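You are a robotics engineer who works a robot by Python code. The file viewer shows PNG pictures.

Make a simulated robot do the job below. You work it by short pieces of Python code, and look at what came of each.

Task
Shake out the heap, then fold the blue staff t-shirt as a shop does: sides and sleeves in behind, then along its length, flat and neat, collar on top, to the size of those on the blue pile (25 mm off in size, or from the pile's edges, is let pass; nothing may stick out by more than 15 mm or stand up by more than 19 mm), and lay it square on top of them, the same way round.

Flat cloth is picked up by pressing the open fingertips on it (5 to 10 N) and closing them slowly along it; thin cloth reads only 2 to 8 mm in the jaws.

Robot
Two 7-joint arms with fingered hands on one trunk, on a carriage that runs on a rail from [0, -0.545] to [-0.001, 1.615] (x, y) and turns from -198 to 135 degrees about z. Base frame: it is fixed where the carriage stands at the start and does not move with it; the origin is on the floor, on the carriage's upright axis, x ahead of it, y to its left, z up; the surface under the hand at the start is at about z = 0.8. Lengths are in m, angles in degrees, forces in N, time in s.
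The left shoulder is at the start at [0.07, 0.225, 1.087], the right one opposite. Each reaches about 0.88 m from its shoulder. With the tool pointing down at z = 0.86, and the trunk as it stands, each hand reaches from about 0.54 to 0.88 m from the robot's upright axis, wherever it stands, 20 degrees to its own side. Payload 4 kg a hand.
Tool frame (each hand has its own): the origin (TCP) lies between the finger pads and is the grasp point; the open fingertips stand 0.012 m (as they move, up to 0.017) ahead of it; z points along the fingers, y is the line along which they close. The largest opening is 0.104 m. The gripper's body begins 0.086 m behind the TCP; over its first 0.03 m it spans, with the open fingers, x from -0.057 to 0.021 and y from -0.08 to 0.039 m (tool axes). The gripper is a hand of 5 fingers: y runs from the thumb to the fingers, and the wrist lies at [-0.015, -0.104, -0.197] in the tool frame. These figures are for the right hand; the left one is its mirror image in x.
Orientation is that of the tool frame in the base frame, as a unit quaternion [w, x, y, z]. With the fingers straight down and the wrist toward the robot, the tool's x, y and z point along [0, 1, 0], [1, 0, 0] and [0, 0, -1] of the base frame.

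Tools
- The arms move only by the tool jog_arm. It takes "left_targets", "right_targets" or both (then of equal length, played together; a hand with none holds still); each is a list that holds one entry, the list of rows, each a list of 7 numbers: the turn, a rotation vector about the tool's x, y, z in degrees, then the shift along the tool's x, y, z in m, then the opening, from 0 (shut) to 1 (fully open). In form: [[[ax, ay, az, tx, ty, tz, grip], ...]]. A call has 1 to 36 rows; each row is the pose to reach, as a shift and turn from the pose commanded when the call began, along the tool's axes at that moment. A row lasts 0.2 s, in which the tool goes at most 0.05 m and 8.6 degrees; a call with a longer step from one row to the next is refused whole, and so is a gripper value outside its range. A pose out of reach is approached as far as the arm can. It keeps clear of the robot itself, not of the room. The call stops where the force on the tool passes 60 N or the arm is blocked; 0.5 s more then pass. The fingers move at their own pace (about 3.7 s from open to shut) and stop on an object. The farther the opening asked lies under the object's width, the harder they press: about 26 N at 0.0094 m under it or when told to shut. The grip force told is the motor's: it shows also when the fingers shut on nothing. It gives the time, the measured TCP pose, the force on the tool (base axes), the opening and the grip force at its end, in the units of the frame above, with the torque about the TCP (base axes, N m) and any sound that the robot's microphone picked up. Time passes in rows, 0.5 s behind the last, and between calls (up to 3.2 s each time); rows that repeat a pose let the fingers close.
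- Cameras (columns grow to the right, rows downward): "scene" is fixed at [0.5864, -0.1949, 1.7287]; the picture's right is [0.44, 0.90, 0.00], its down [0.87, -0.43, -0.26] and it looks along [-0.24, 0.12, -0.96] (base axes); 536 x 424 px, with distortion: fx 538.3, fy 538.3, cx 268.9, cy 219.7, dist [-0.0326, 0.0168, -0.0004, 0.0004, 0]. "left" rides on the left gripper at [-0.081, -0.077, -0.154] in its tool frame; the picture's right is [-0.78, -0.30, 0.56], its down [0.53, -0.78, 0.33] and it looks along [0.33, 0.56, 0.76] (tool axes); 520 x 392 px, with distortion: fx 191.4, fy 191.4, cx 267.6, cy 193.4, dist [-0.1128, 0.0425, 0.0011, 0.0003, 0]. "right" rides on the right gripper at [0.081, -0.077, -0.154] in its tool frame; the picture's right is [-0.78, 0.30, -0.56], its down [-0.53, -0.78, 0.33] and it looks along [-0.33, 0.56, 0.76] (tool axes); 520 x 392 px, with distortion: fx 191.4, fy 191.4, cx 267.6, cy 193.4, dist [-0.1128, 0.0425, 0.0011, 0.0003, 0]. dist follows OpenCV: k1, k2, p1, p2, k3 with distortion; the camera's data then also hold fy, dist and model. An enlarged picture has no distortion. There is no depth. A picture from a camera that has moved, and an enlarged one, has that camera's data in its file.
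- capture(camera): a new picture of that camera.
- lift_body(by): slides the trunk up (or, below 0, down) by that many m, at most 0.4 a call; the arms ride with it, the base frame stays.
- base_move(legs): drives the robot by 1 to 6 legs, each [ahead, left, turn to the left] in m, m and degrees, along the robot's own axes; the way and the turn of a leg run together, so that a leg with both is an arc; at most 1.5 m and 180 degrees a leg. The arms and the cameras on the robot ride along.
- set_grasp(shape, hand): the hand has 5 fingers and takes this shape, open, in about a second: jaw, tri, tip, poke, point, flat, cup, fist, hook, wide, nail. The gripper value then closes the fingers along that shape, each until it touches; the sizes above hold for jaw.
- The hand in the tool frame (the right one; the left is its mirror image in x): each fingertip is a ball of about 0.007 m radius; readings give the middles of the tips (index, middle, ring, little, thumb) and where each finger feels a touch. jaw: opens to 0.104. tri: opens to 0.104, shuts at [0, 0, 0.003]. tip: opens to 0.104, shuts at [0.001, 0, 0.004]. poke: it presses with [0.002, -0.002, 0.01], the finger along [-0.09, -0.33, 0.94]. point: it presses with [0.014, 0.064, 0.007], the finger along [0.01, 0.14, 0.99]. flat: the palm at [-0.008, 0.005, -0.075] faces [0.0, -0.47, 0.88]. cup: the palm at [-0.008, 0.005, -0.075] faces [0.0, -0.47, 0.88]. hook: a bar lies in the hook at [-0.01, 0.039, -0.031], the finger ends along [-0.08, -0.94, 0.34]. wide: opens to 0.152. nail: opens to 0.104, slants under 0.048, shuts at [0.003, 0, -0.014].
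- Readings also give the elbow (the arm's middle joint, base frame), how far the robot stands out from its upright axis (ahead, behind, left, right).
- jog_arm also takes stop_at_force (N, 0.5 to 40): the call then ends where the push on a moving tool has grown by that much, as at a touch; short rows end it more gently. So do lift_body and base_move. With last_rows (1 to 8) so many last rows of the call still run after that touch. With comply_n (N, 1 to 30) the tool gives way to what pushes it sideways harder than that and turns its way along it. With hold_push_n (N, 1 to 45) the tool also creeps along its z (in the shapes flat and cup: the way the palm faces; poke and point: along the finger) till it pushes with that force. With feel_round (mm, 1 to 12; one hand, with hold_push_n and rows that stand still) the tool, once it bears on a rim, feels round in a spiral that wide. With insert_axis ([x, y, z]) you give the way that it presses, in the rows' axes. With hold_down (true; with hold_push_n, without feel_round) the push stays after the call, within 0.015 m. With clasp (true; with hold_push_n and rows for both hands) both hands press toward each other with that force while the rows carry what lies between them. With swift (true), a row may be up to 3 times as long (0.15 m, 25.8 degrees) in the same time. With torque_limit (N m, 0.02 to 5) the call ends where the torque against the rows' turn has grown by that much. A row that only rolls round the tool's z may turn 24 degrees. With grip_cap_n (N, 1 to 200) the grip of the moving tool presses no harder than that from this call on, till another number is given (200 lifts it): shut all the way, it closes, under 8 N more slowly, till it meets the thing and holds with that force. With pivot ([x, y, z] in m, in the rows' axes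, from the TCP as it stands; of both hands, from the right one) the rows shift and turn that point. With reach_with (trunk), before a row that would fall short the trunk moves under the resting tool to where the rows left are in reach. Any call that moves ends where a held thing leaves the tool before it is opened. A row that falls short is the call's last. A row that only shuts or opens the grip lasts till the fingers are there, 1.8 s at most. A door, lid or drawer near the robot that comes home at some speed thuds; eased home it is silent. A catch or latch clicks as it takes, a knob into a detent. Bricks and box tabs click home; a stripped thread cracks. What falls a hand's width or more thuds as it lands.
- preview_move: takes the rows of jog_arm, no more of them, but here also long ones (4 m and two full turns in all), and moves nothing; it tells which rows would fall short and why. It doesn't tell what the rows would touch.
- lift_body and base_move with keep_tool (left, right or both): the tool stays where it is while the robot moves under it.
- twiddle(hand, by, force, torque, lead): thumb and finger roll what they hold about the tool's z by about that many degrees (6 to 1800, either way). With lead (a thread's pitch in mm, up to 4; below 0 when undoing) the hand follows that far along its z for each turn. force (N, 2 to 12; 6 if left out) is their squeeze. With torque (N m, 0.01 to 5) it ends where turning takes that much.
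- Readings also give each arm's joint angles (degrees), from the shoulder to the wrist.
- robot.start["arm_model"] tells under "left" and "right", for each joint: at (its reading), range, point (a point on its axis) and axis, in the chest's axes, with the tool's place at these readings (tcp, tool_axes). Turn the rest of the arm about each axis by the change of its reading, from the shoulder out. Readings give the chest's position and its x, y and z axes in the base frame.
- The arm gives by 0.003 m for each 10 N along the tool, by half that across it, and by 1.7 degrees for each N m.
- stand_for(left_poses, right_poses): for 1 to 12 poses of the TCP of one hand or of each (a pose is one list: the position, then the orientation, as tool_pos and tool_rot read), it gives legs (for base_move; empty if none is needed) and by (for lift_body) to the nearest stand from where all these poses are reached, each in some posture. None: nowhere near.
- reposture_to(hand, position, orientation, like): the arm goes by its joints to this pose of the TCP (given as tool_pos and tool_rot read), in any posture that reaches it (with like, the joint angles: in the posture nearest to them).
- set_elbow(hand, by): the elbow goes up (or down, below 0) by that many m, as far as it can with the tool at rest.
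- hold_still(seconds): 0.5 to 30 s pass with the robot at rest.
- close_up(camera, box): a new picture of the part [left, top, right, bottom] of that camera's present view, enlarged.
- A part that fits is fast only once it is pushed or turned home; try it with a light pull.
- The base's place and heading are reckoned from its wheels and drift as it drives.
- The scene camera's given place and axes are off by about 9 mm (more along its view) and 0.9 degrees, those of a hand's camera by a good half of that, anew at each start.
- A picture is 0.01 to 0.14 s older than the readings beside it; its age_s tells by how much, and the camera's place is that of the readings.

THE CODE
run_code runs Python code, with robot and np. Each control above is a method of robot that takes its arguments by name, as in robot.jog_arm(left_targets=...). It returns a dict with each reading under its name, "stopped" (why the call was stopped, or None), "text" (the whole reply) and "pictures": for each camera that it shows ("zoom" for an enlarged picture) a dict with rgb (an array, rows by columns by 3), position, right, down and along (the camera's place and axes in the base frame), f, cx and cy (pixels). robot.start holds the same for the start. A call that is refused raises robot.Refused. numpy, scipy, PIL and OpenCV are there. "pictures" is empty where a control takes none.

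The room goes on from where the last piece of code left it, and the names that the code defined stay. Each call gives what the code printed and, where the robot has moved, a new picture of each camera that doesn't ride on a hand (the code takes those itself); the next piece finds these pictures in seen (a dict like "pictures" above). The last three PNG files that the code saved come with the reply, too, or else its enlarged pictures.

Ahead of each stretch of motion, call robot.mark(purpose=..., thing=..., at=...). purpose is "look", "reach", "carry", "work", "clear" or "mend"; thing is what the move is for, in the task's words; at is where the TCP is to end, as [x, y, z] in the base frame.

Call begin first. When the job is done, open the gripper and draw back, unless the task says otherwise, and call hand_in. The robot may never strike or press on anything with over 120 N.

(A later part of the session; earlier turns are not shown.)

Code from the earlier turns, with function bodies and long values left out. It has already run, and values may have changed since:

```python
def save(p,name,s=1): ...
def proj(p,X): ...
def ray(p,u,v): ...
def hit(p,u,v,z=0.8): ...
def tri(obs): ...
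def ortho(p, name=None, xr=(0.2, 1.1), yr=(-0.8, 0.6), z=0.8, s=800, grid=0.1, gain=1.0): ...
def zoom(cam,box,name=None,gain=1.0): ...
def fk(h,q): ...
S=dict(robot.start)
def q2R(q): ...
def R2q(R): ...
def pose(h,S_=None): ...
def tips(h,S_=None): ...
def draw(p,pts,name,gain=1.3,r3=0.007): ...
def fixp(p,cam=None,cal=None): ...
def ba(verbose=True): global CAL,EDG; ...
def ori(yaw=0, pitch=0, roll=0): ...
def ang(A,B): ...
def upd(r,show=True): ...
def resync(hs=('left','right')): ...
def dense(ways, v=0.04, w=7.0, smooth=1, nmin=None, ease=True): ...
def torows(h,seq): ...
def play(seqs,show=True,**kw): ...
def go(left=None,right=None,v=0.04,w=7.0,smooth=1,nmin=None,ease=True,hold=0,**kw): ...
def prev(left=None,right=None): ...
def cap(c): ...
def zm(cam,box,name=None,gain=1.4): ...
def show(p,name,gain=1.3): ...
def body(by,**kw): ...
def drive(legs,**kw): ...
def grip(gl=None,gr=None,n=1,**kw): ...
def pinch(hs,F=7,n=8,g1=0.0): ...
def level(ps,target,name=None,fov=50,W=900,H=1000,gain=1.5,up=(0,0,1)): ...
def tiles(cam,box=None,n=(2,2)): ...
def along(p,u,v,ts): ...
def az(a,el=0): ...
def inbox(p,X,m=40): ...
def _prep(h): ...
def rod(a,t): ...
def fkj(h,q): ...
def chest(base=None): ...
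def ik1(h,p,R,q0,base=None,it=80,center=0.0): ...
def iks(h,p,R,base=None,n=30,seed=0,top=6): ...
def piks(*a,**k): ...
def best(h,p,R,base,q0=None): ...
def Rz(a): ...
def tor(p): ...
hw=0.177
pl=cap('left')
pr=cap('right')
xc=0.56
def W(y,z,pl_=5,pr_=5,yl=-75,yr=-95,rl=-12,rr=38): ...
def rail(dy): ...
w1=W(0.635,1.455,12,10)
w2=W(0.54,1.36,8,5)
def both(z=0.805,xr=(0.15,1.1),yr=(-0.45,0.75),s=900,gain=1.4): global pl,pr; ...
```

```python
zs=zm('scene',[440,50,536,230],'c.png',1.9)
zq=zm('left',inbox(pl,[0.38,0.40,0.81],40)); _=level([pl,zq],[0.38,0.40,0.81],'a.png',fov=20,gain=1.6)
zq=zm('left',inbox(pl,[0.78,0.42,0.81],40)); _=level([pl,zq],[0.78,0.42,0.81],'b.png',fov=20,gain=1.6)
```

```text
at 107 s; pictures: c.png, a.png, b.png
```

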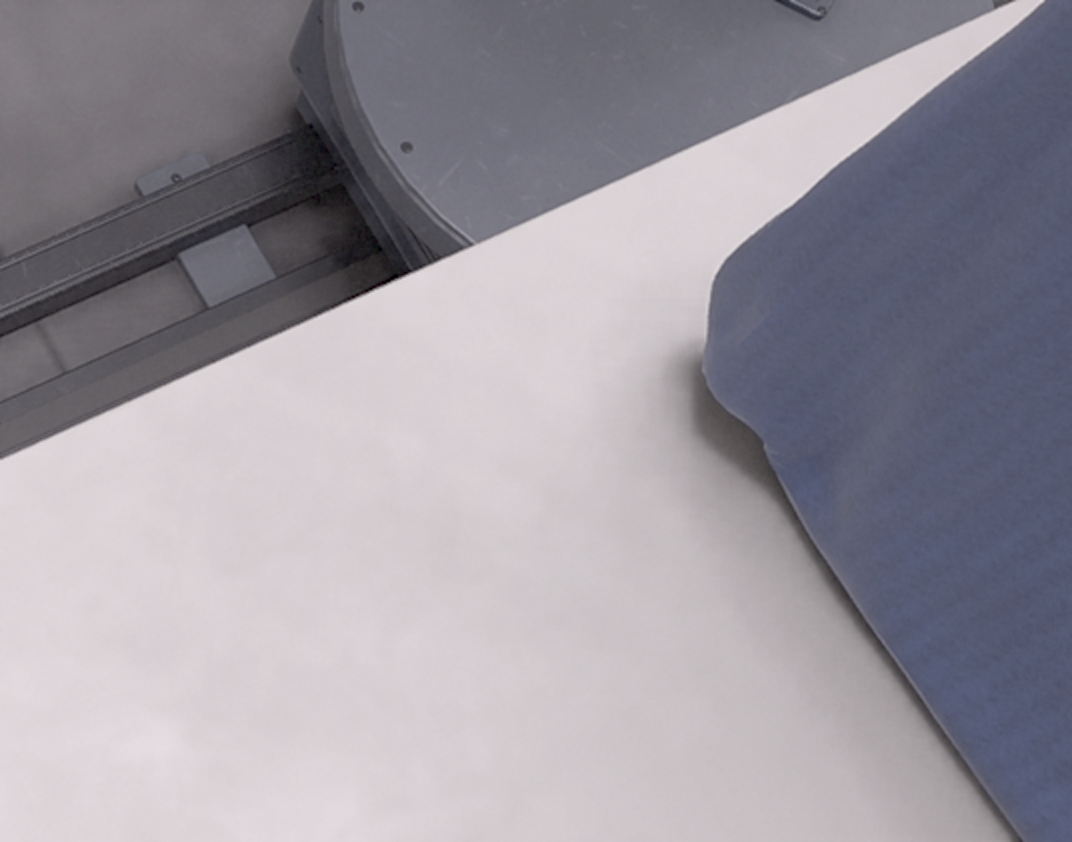

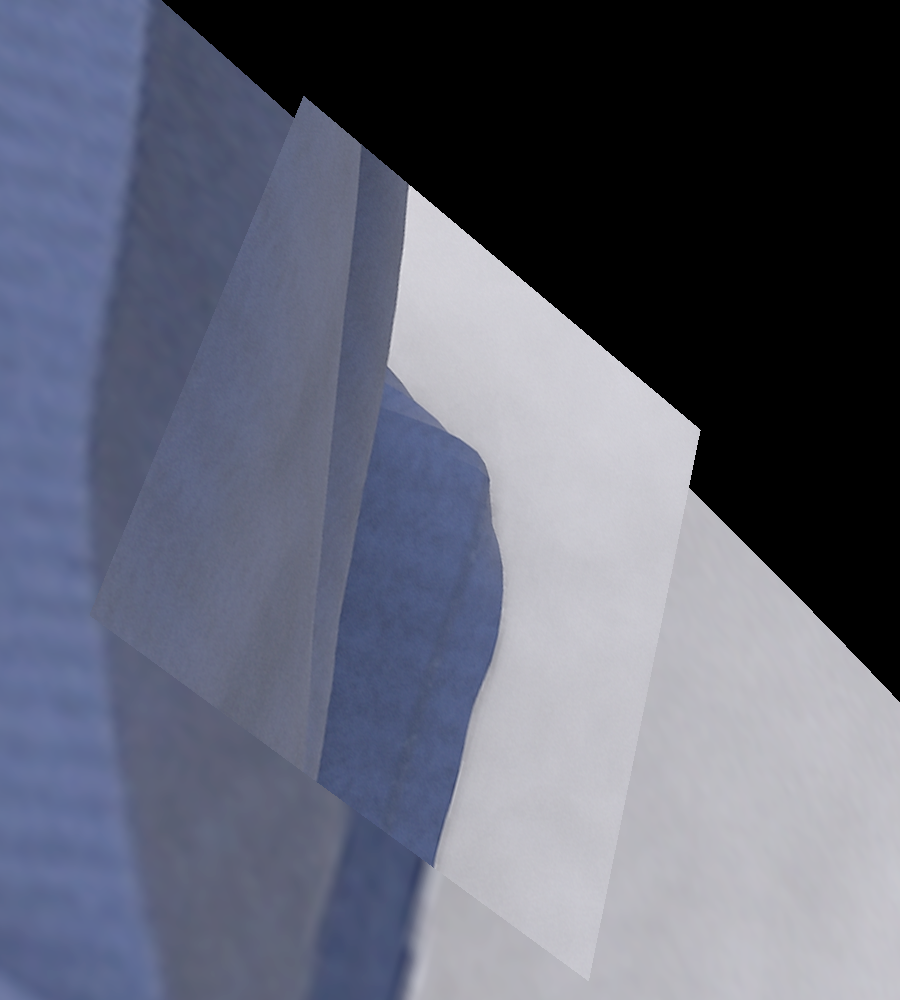

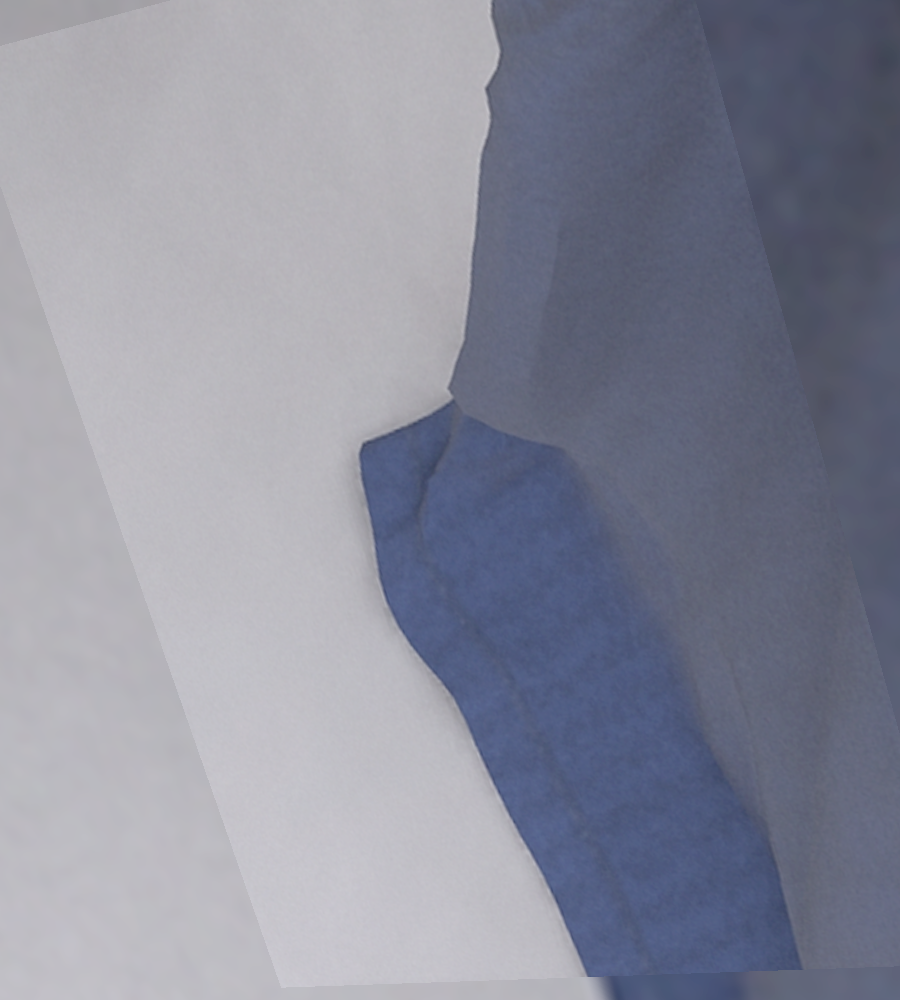

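```python
robot.mark(purpose='work',thing='blue staff t-shirt (lay it flat, face down)',at=[xc-hw,-0.17,0.83])
body(-0.14); rail(-0.14); body(-0.15); rail(-0.15)
print(S['left_elbow'],S['right_elbow'])
both()
```

```text
t 109.5 stopped None base [-0.0008, 0.7911, -57.4] chest z 1.2677
  left [0.7377, 0.3797, 1.2214] F [0.0, 0.4, 0.0] gap 0.0 gf 26.2 q [99.0, 41.9, -78.9, 36.2, 108.0, -68.1, -22.3]
  right [0.3846, 0.3781, 1.2205] F [-0.1, 0.4, -0.2] gap 0.0 gf 25.7 q [119.2, 6.7, -102.8, 104.5, 61.0, -82.7, 151.4]
t 111.6 stopped None base [-0.0036, 0.652, -57.5] chest z 1.2677
  left [0.7386, 0.2386, 1.2203] F [-0.1, 0.0, -0.2] gap 0.0 gf 25.9 q [98.9, 41.9, -78.9, 36.2, 108.0, -68.1, -22.3]
  right [0.385, 0.2367, 1.2197] F [0.2, -0.1, -0.2] gap 0.0 gf 26.4 q [119.1, 6.8, -102.9, 104.5, 61.0, -82.7, 151.4]
t 114.1 stopped None base [-0.0036, 0.652, -57.5] chest z 1.118
  left [0.7378, 0.2385, 1.0718] F [0.2, 0.4, 0.1] gap 0.0 gf 26.1 q [98.8, 42.0, -78.4, 36.4, 107.5, -68.2, -22.2]
  right [0.3849, 0.2361, 1.0708] F [0.2, 0.4, -0.3] gap 0.0 gf 25.7 q [119.2, 6.7, -102.9, 104.4, 61.0, -82.6, 151.4]
t 116.2 stopped None base [-0.0029, 0.5013, -57.5] chest z 1.118
  left [0.7378, 0.0889, 1.071] F [0.2, 0.2, 0.1] gap 0.0 gf 26.1 q [98.7, 41.9, -78.4, 36.3, 107.6, -68.2, -22.3]
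  right [0.3843, 0.0875, 1.0699] F [-0.1, 0.3, 0.2] gap 0.0 gf 25.5 q [119.1, 6.7, -102.9, 104.5, 60.9, -82.6, 151.5]
[0.548, 0.456, 1.162] [-0.009, 0.058, 1.28]
at 116 s; pictures: scene, a.png, b.png
```

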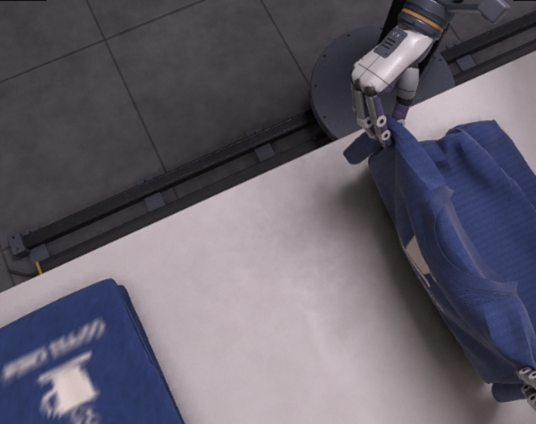

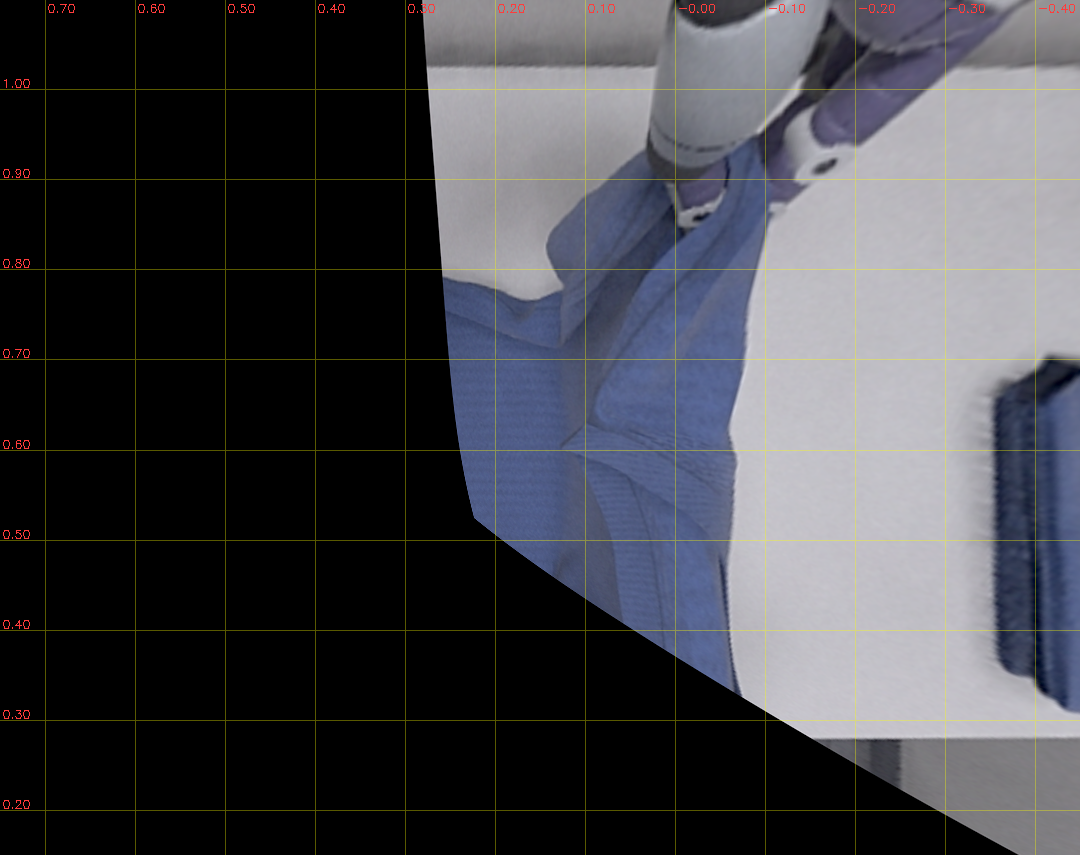

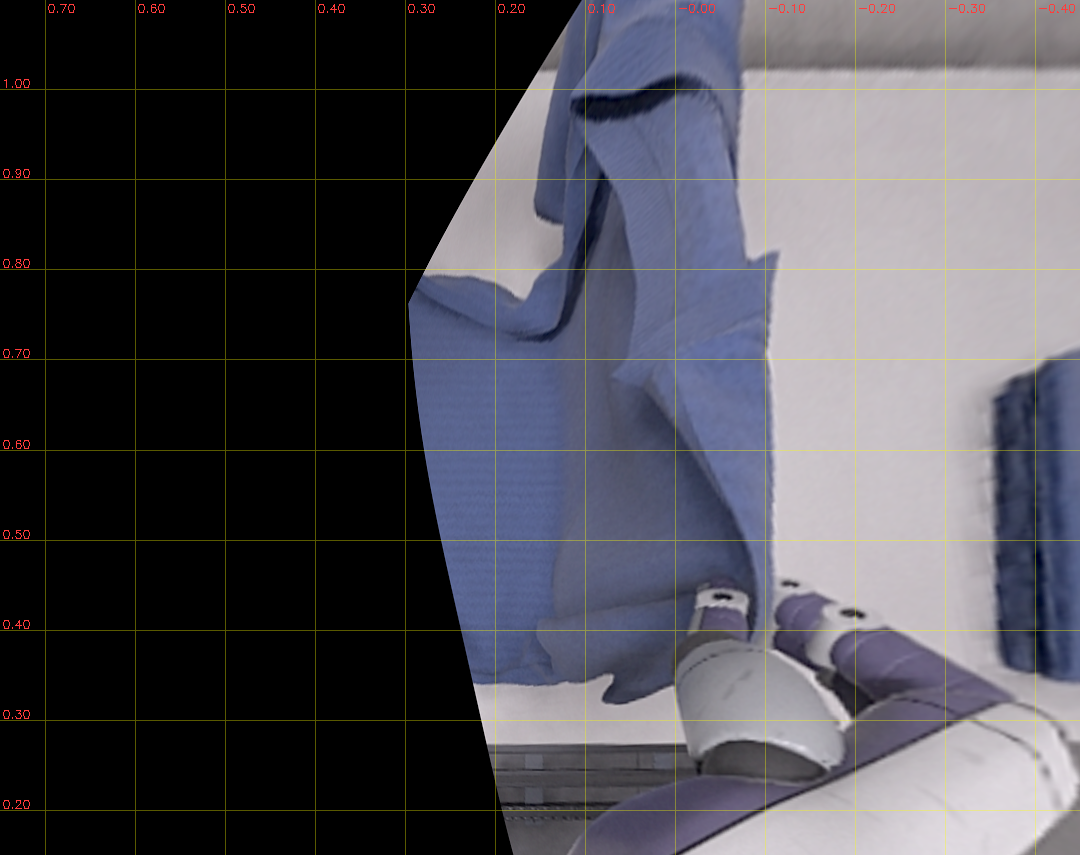

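```python
w=W(0.055,0.945,2,0,-78,-95,-10,35)
prev(left=[w[0]],right=[w[1]])
r=go(left=[w[0]],right=[w[1]],v=0.025)
rail(-0.19)
both(xr=(0.15,1.05),yr=(-0.45,0.45),s=1100)
```

```text
every row is in reach
left fingertips at the last pose, as now bent (base frame): [[0.73, 0.048, 0.941], [0.747, 0.054, 0.939], [0.763, 0.06, 0.94], [0.781, 0.062, 0.949], [0.735, 0.061, 0.942]]
right fingertips at the last pose, as now bent (base frame): [[0.39, 0.048, 0.944], [0.38, 0.053, 0.937], [0.36, 0.056, 0.929], [0.342, 0.057, 0.93], [0.387, 0.06, 0.942]]
t 122.1 stopped None base [-0.0029, 0.5012, -57.5] chest z 1.1181
  left [0.7371, 0.0541, 0.9452] F [0.2, 0.2, 0.2] gap 0.0 gf 26.2 q [90.5, 24.8, -76.2, 7.3, 108.7, -67.6, -40.8]
  right [0.3832, 0.0549, 0.9443] F [-0.3, 0.1, 0.0] gap 0.0 gf 26.3 q [98.6, 10.1, -102.6, 102.1, 46.5, -82.3, 149.5]
t 124.3 stopped None base [-0.0052, 0.3131, -57.2] chest z 1.1182
  left [0.7372, -0.1346, 0.9452] F [-0.2, 0.4, 0.4] gap 0.0 gf 26.4 q [90.4, 24.9, -76.2, 7.6, 108.6, -67.6, -40.7]
  right [0.3835, -0.1346, 0.9448] F [0.0, 0.6, 0.2] gap 0.0 gf 26.1 q [98.7, 10.1, -102.6, 102.1, 46.5, -82.3, 149.5]
at 125 s; pictures: scene, a.png, b.png
```

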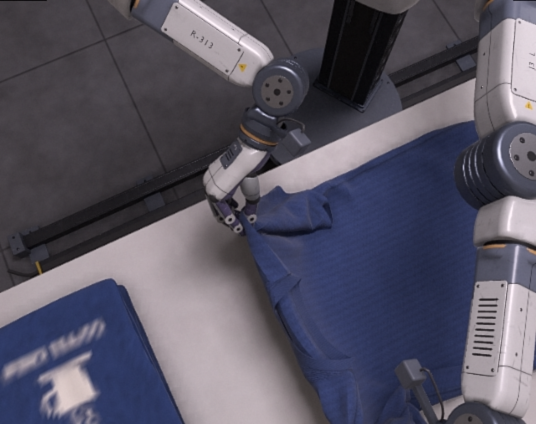

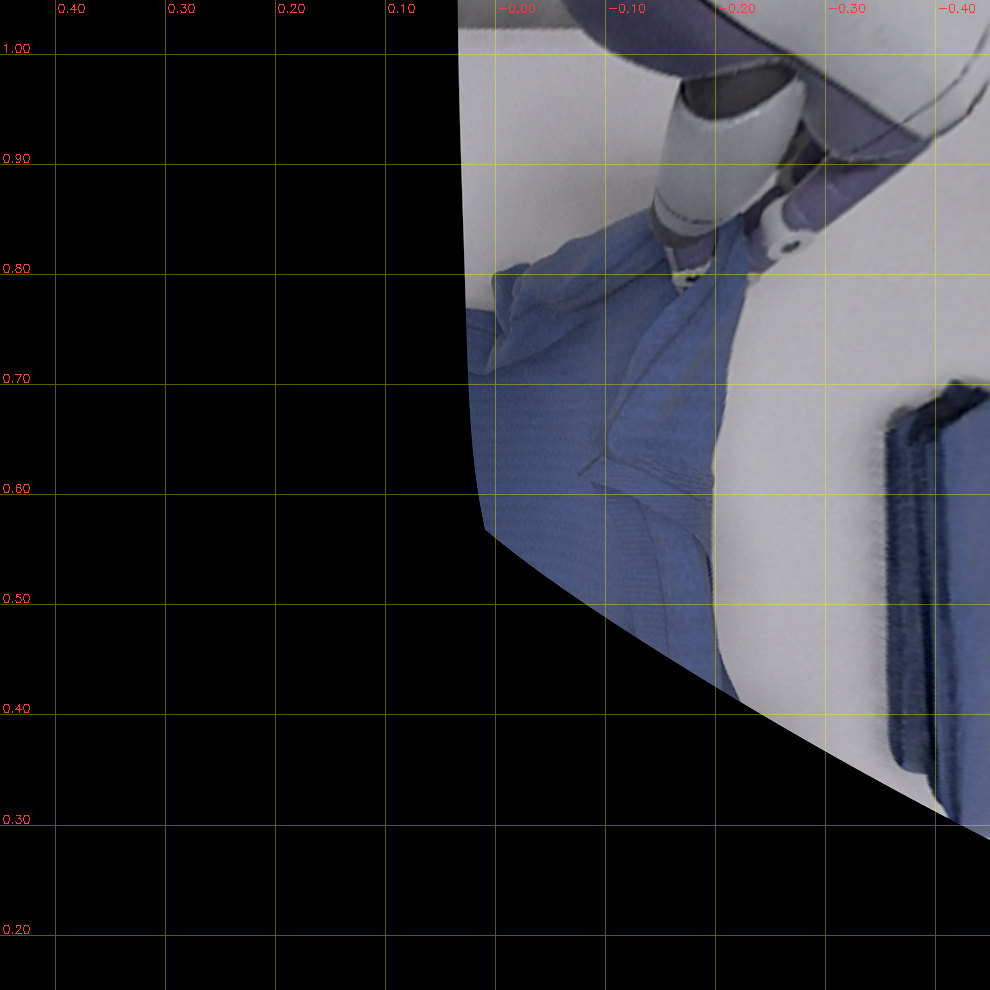

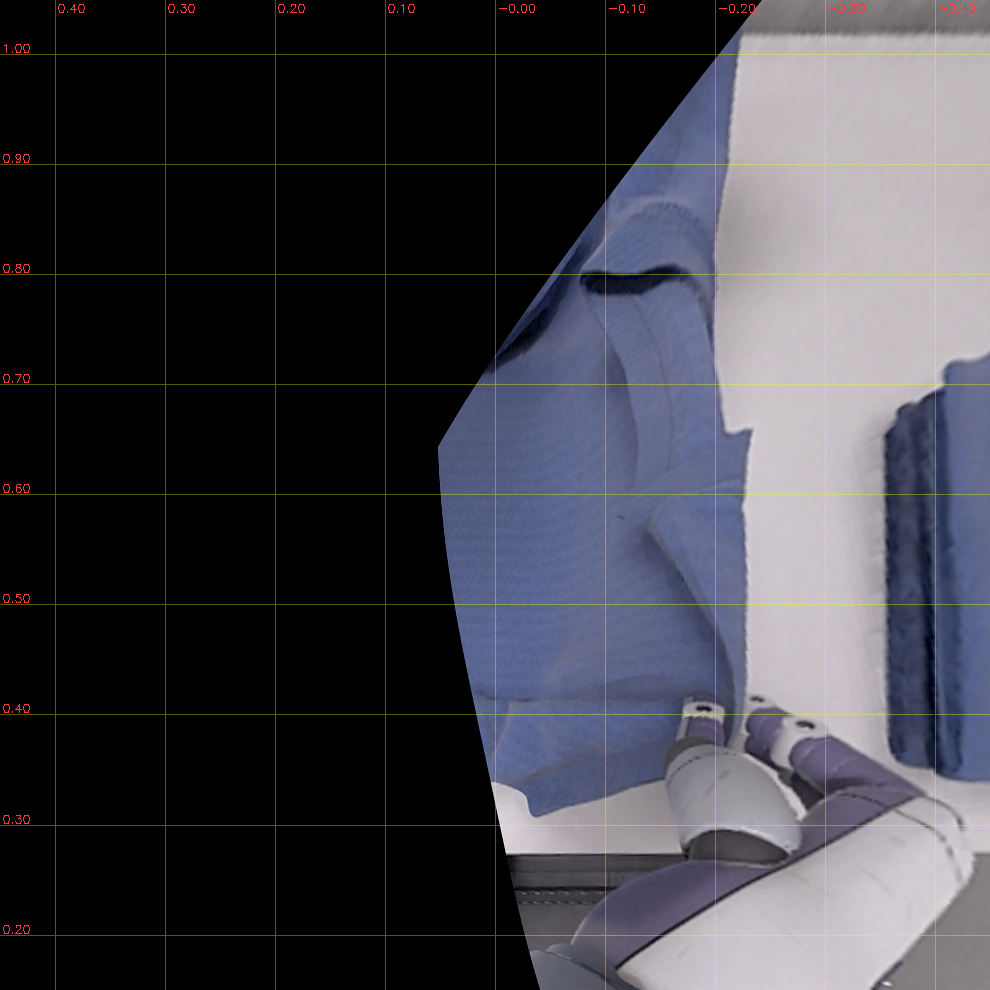

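```python
for yb in(0.22,0.17,0.12,0.07):
    for pit in(0,-20,-35):
        a=best('left',[xc+hw,-0.20,0.83],ori(-80,pit,-10),(yb,-57.2,1.118),S['left_joint angles']); b=best('right',[xc-hw,-0.20,0.835],ori(-92,pit,25),(yb,-57.2,1.118),S['right_joint angles'])
        print(yb,pit,round(a[0]),a[1].round(0),round(b[0]),b[1].round(0))
    print('  keep',best('right',*pose('right'),(yb,-57.2,1.118),S['right_joint angles'])[:2])
```

```text
0.22 0 5 [ 79.  25. -53.   7.  92. -64. -49.] 20 [ 67.   7. -85.  96.  24. -95. 126.]
0.22 -20 -1 [ 81.  26. -79.  17.  97. -72. -31.] 32 [ 72.  11. -83.  92.  47. -83. 126.]
0.22 -35 -1 [ 83.  24. -86.  17.  95. -81. -25.] 37 [ 74.  14. -83.  86.  65. -74. 122.]
  keep (np.float64(9.320640475149702), array([  80.4722045 ,    2.14798991,  -85.53216411,  107.34006426,
         32.73238867, -105.67935952,  144.16429206]))
0.17 0 37 [ 69.  42. -57.  39.  95. -63. -35.] 14 [  67.    2.  -87.   98.   23. -101.  131.]
0.17 -20 -1 [ 83.  23. -72.   2.  93. -77. -42.] 27 [ 70.   8. -83.  96.  44. -88. 132.]
0.17 -35 -1 [ 83.  27. -84.  17.  94. -83. -27.] 35 [ 72.  12. -82.  92.  60. -78. 129.]
  keep (np.float64(5.2180481125071765), array([  82.70659723,   -4.02367537,  -88.31583259,  108.2421607 ,
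         35.84284647, -109.78195189,  151.24365413]))
0.12 0 49 [ 64.  52. -58.  51.  98. -62. -32.] 9 [  66.   -3.  -89.  100.   23. -106.  136.]
0.12 -20 22 [ 78.  36. -68.  24.  89. -78. -34.] 22 [ 69.   4. -84. 100.  42. -93. 137.]
0.12 -35 -1 [ 82.  32. -80.  21.  90. -84. -29.] 31 [ 69.   8. -81.  97.  56. -83. 135.]
  keep (np.float64(2.074530934195593), array([  85.18822394,  -10.98680803,  -90.69417333,  107.80859767,
         39.89037296, -112.92546907,  158.36609917]))
0.07 0 55 [ 60.  61. -57.  60. 102. -60. -32.] 4 [  65.   -9.  -91.  100.   23. -111.  140.]
0.07 -20 38 [ 75.  49. -70.  43.  93. -77. -28.] 17 [ 67.  -1. -85. 101.  40. -98. 142.]
0.07 -35 -1 [ 82.  29. -73.   8.  83. -88. -39.] 27 [ 66.   4. -81. 100.  52. -88. 140.]
  keep (np.float64(0.0), array([  87.79229382,  -18.53277235,  -92.47925642,  106.04476471,
         44.53209297, -115.        ,  165.10527204]))
at 125 s; pictures: none, as the robot has not moved
```

```python
body(-0.105); rail(-0.075)
both(xr=(0.15,1.05),yr=(-0.45,0.45),s=1100)
_=ortho(cap('scene'),'c.png',xr=(0.2,0.9),yr=(-0.45,0.5),z=0.805,s=1100,gain=1.6)
```

```text
t 127.2 stopped None base [-0.0052, 0.3129, -57.2] chest z 1.0143
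  left [0.7374, -0.1354, 0.8411] F [0.3, 0.2, 0.1] gap 0.0 gf 26.1 q [90.4, 24.9, -76.2, 7.5, 108.7, -67.5, -40.8]
  right [0.3836, -0.1351, 0.8405] F [0.0, 0.7, 0.1] gap 0.0 gf 25.9 q [98.5, 10.1, -102.5, 102.0, 46.3, -82.4, 149.4]
t 128.9 stopped None base [0.0012, 0.2345, -57.6] chest z 1.0142
  left [0.7379, -0.2108, 0.8408] F [0.2, -0.1, 0.3] gap 0.0 gf 25.9 q [90.4, 24.9, -76.2, 7.6, 108.7, -67.5, -40.7]
  right [0.3844, -0.2106, 0.84] F [0.2, 0.2, -0.1] gap 0.0 gf 26.0 q [98.4, 10.1, -102.5, 102.0, 46.3, -82.4, 149.4]
at 130 s; pictures: scene, a.png, b.png, c.png
```

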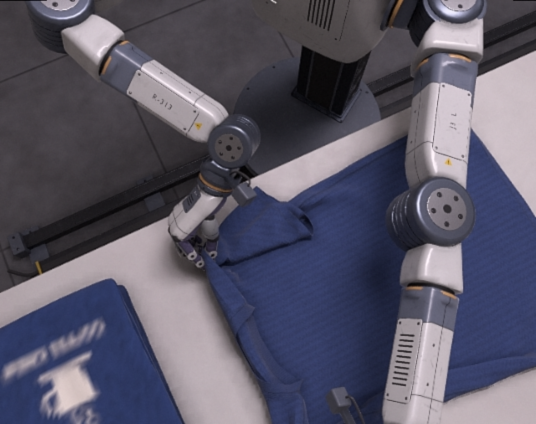

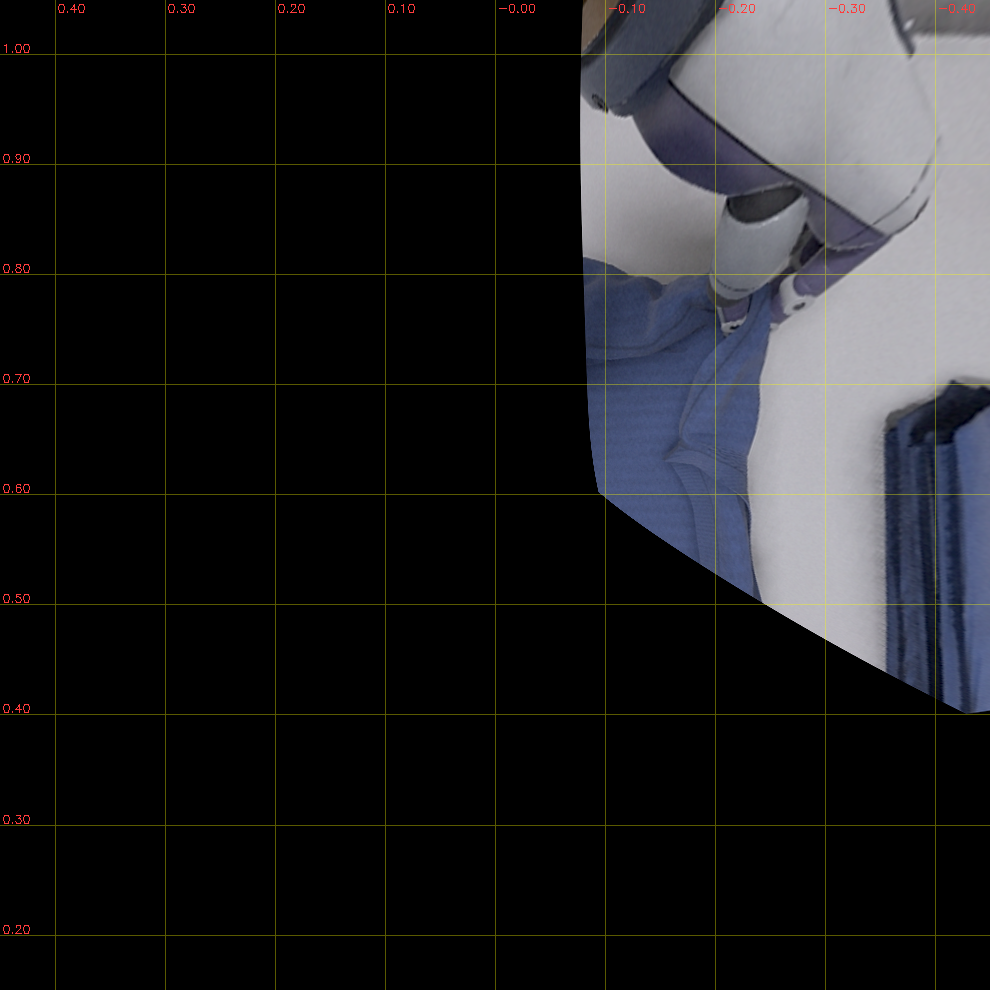

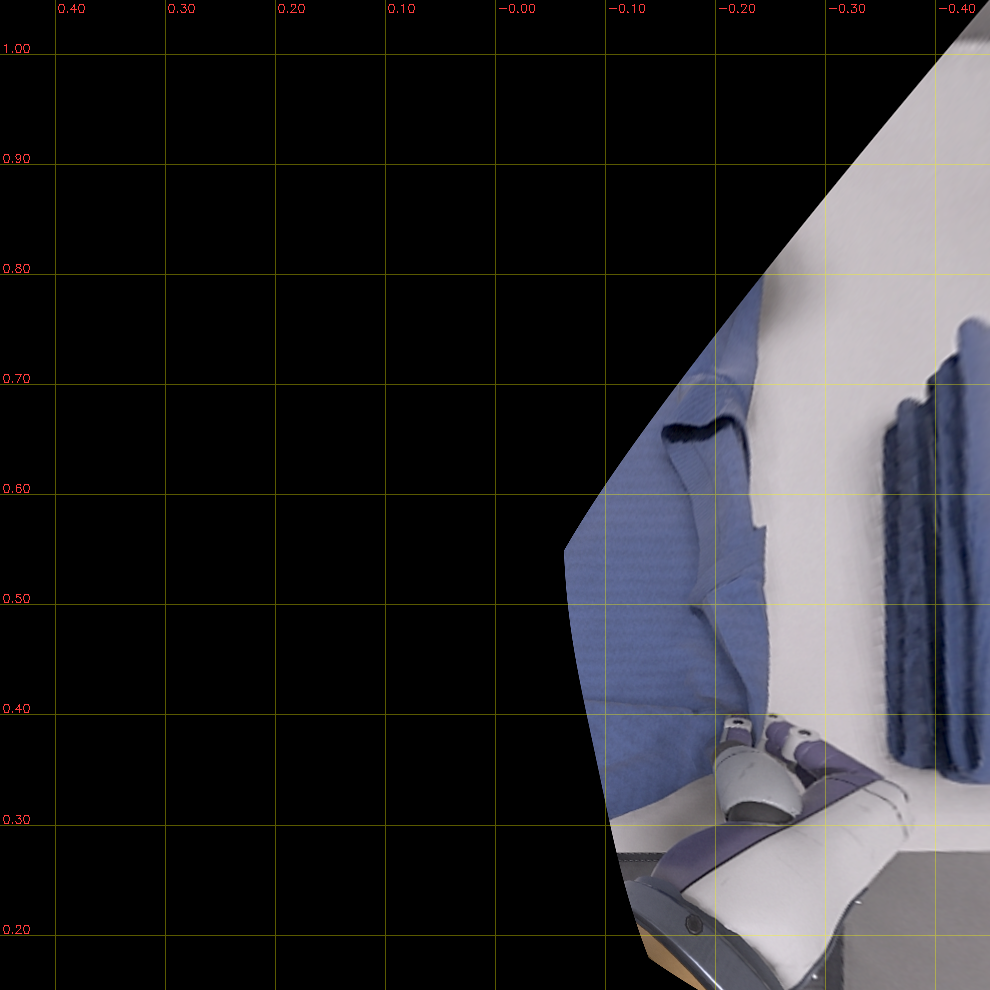

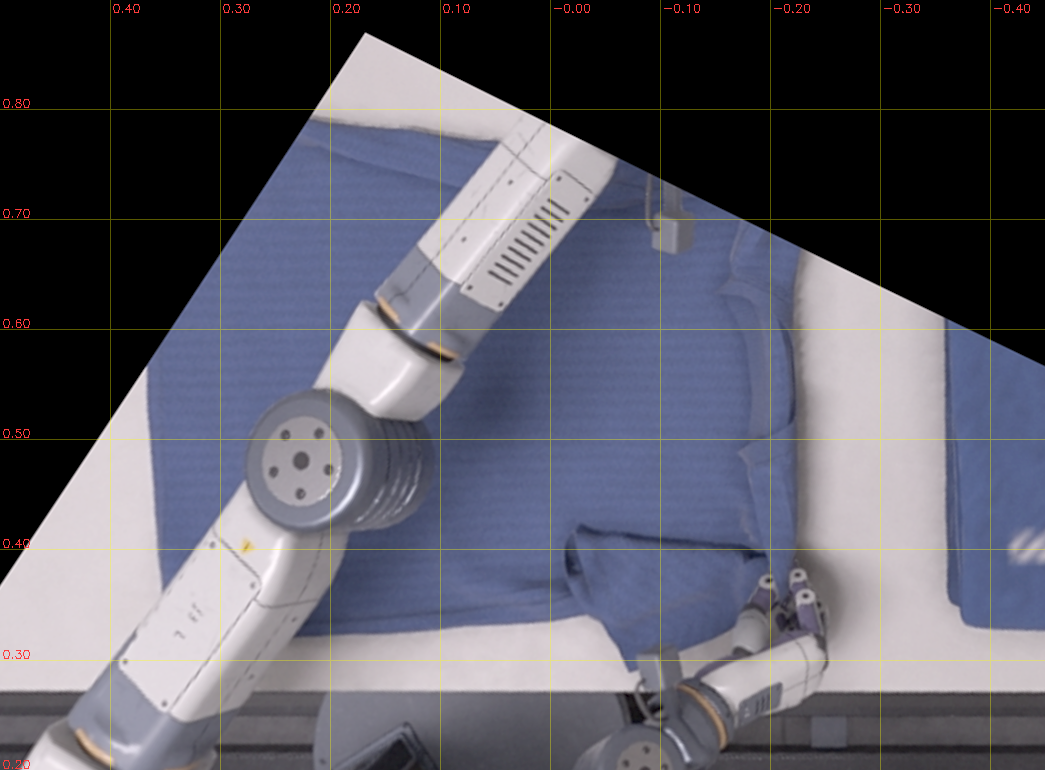

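```python
TR4=tiles('right',[0,150,300,392],(2,2));VR4=level(TR4,[0.48,-0.2,0.82],'b.png',fov=70,W=1100,H=800,gain=1.7)
TL4=tiles('left',[220,150,520,392],(2,2));VL4=level(TL4,[0.66,-0.2,0.82],'a.png',fov=70,W=1100,H=800,gain=1.7)
zs=zm('scene',[170,180,370,424],'c.png',1.9)
```

```text
at 137 s; pictures: b.png, a.png, c.png
```

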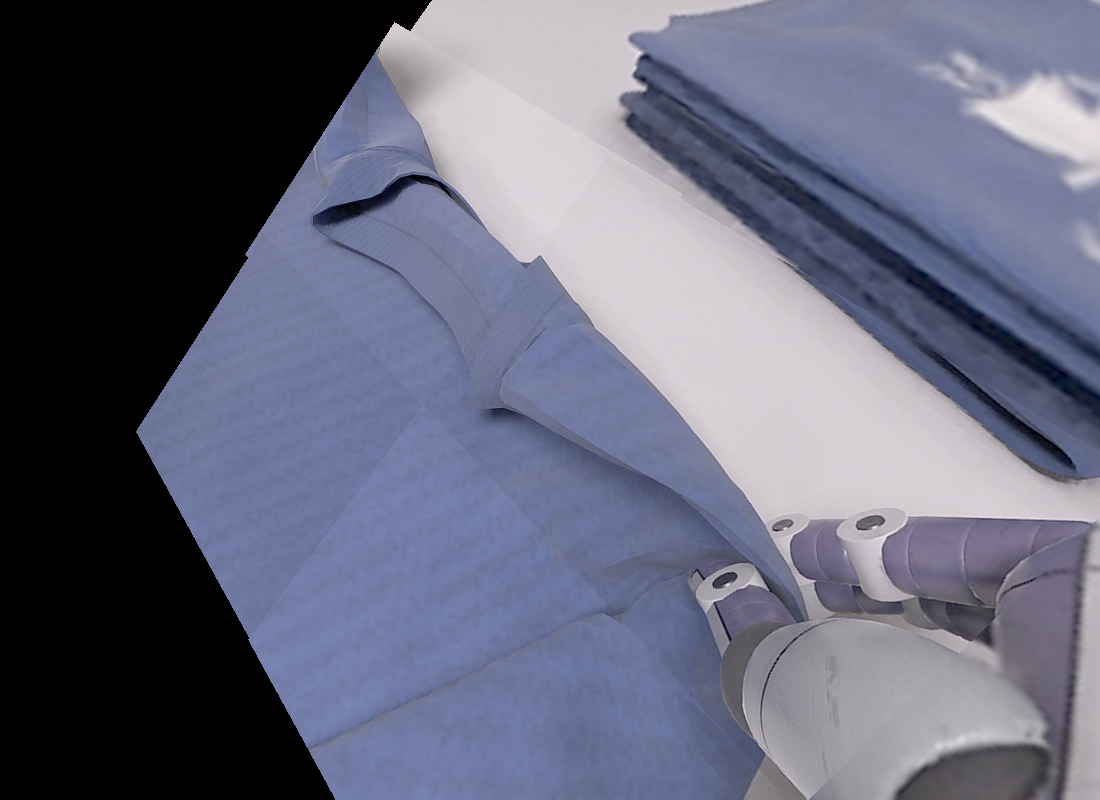

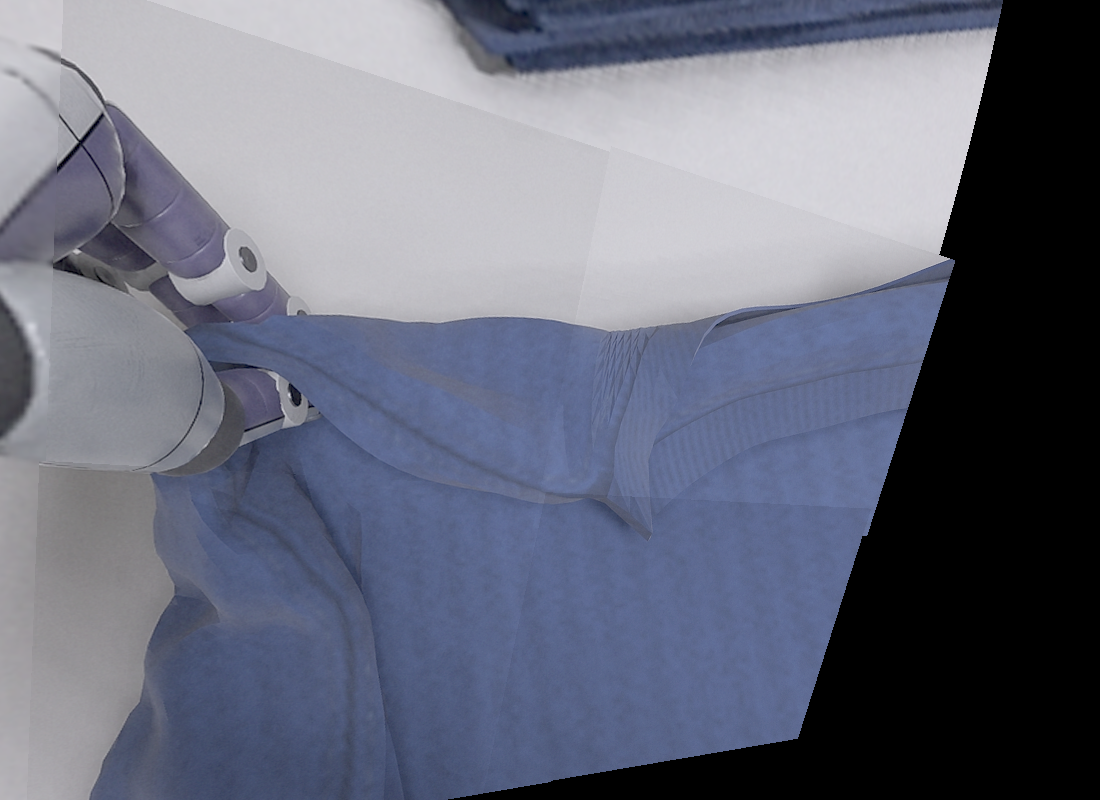

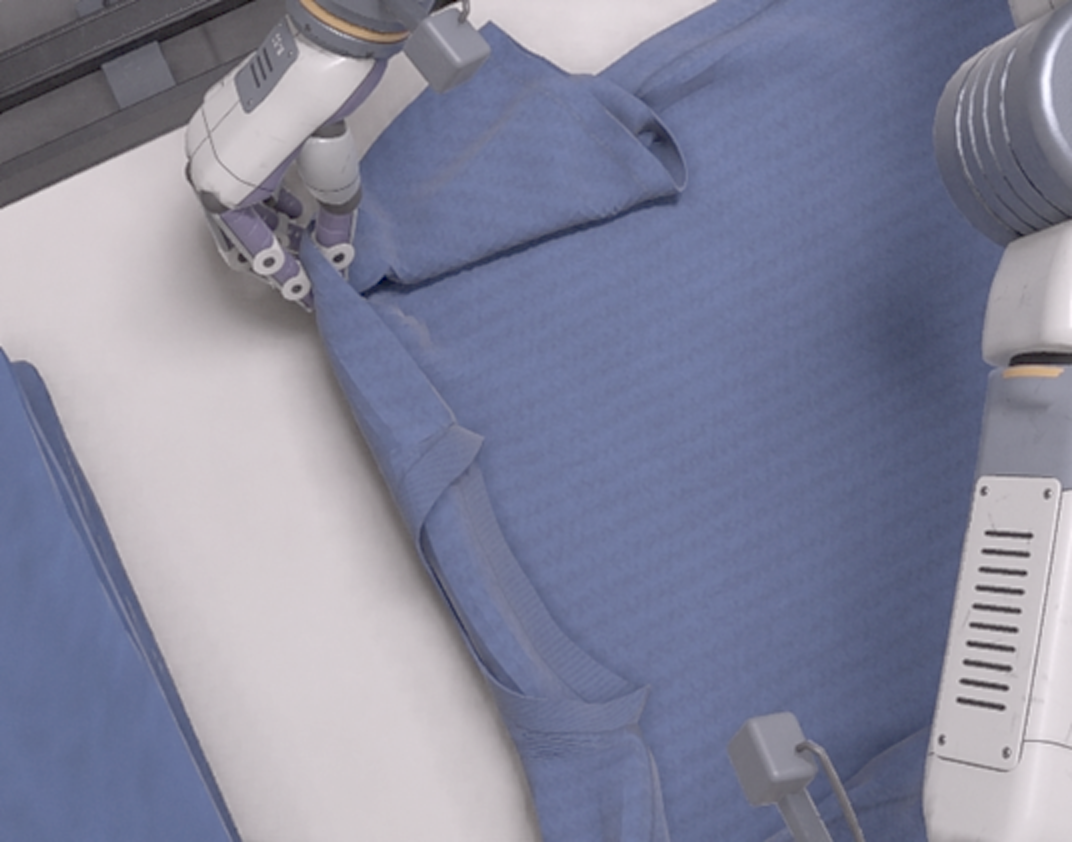

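```python
OL=ori(-75,2,-10); OR=ori(-88,0,20)
Lw=[([0.738,-0.212,0.824],OL,0),([0.738,-0.218,0.823],OL,0.25),([0.685,-0.228,0.822],OL,0.25),([0.652,-0.255,0.822],OL,0.25),([0.646,-0.283,0.83],OL,0.25),([0.65,-0.29,0.90],OL,0.3)]
Rw=[([0.384,-0.212,0.826],OR,0),([0.384,-0.218,0.825],OR,0.25),([0.44,-0.228,0.824],OR,0.25),([0.475,-0.255,0.824],OR,0.25),([0.48,-0.283,0.832],OR,0.25),([0.475,-0.29,0.90],OR,0.3)]
prev(left=Lw,right=Rw)
```

```text
every row is in reach
left fingertips at the last pose, as now bent (base frame): [[0.644, -0.297, 0.896], [0.661, -0.29, 0.894], [0.676, -0.284, 0.895], [0.694, -0.281, 0.904], [0.648, -0.284, 0.897]]
right fingertips at the last pose, as now bent (base frame): [[0.483, -0.296, 0.897], [0.47, -0.292, 0.893], [0.449, -0.291, 0.89], [0.432, -0.293, 0.897], [0.477, -0.284, 0.896]]
at 140 s; pictures: scene
```

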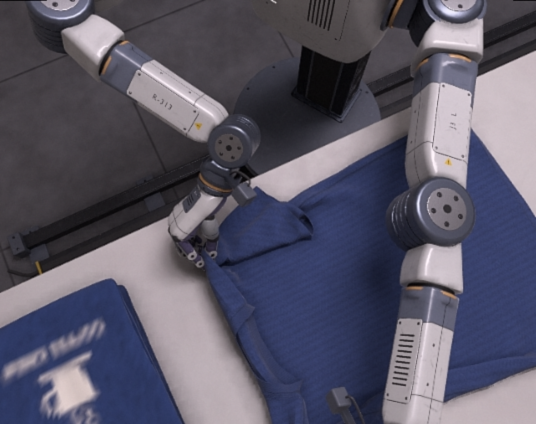

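```python
robot.mark(purpose='work',thing='blue staff t-shirt (let go and turn the collar out flat)',at=[0.48,-0.283,0.832])
d=dense({'left':Lw[:1],'right':Rw[:1]},0.01,5,ease=False)
d['left']+= [(np.array(Lw[1][0]),OL,0.25)]*4; d['right']+=[(np.array(Rw[1][0]),OR,0.25)]*4
r=play(d)
r=go(left=Lw[2:3],right=Rw[2:3],v=0.012,ease=False)
zs=zm('scene',[170,180,370,424],'c.png',1.9)
show(cap('left'),'a.png');show(cap('right'),'b.png')
```

```text
t 142.4 stopped None base [0.0012, 0.2343, -57.6] chest z 1.0138
  left [0.7385, -0.218, 0.8227] F [0.3, 0.2, 0.2] gap 0.0281 gf 3.6 q [88.1, 27.0, -76.5, 13.4, 107.3, -63.4, -35.3]
  right [0.3848, -0.2181, 0.8246] F [-0.1, 0.1, 0.1] gap 0.027 gf 6.8 q [99.8, 7.2, -102.6, 93.4, 57.3, -81.1, 129.1]
  off left [0.046  0.0079 0.0012] 0.1
  off right [-0.0468  0.0082  0.0008] 0.3
t 143.2 stopped stopped in row 1 (right hand): the held thing left the tool; the commanded pose is now the measured one base [0.0012, 0.2343, -57.6] chest z 1.0138
  left [0.731, -0.2201, 0.8232] F [0.3, 0.2, 0.2] gap 0.0218 gf 1.0 q [87.3, 30.6, -77.3, 22.0, 106.0, -61.7, -30.0]
  right [0.3932, -0.2198, 0.8248] F [-0.2, 0.3, 0.1] gap 0.025 gf 0.1 q [99.5, 6.1, -102.4, 91.2, 57.5, -80.7, 128.2]
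at 143 s; pictures: scene, c.png, a.png, b.png
```

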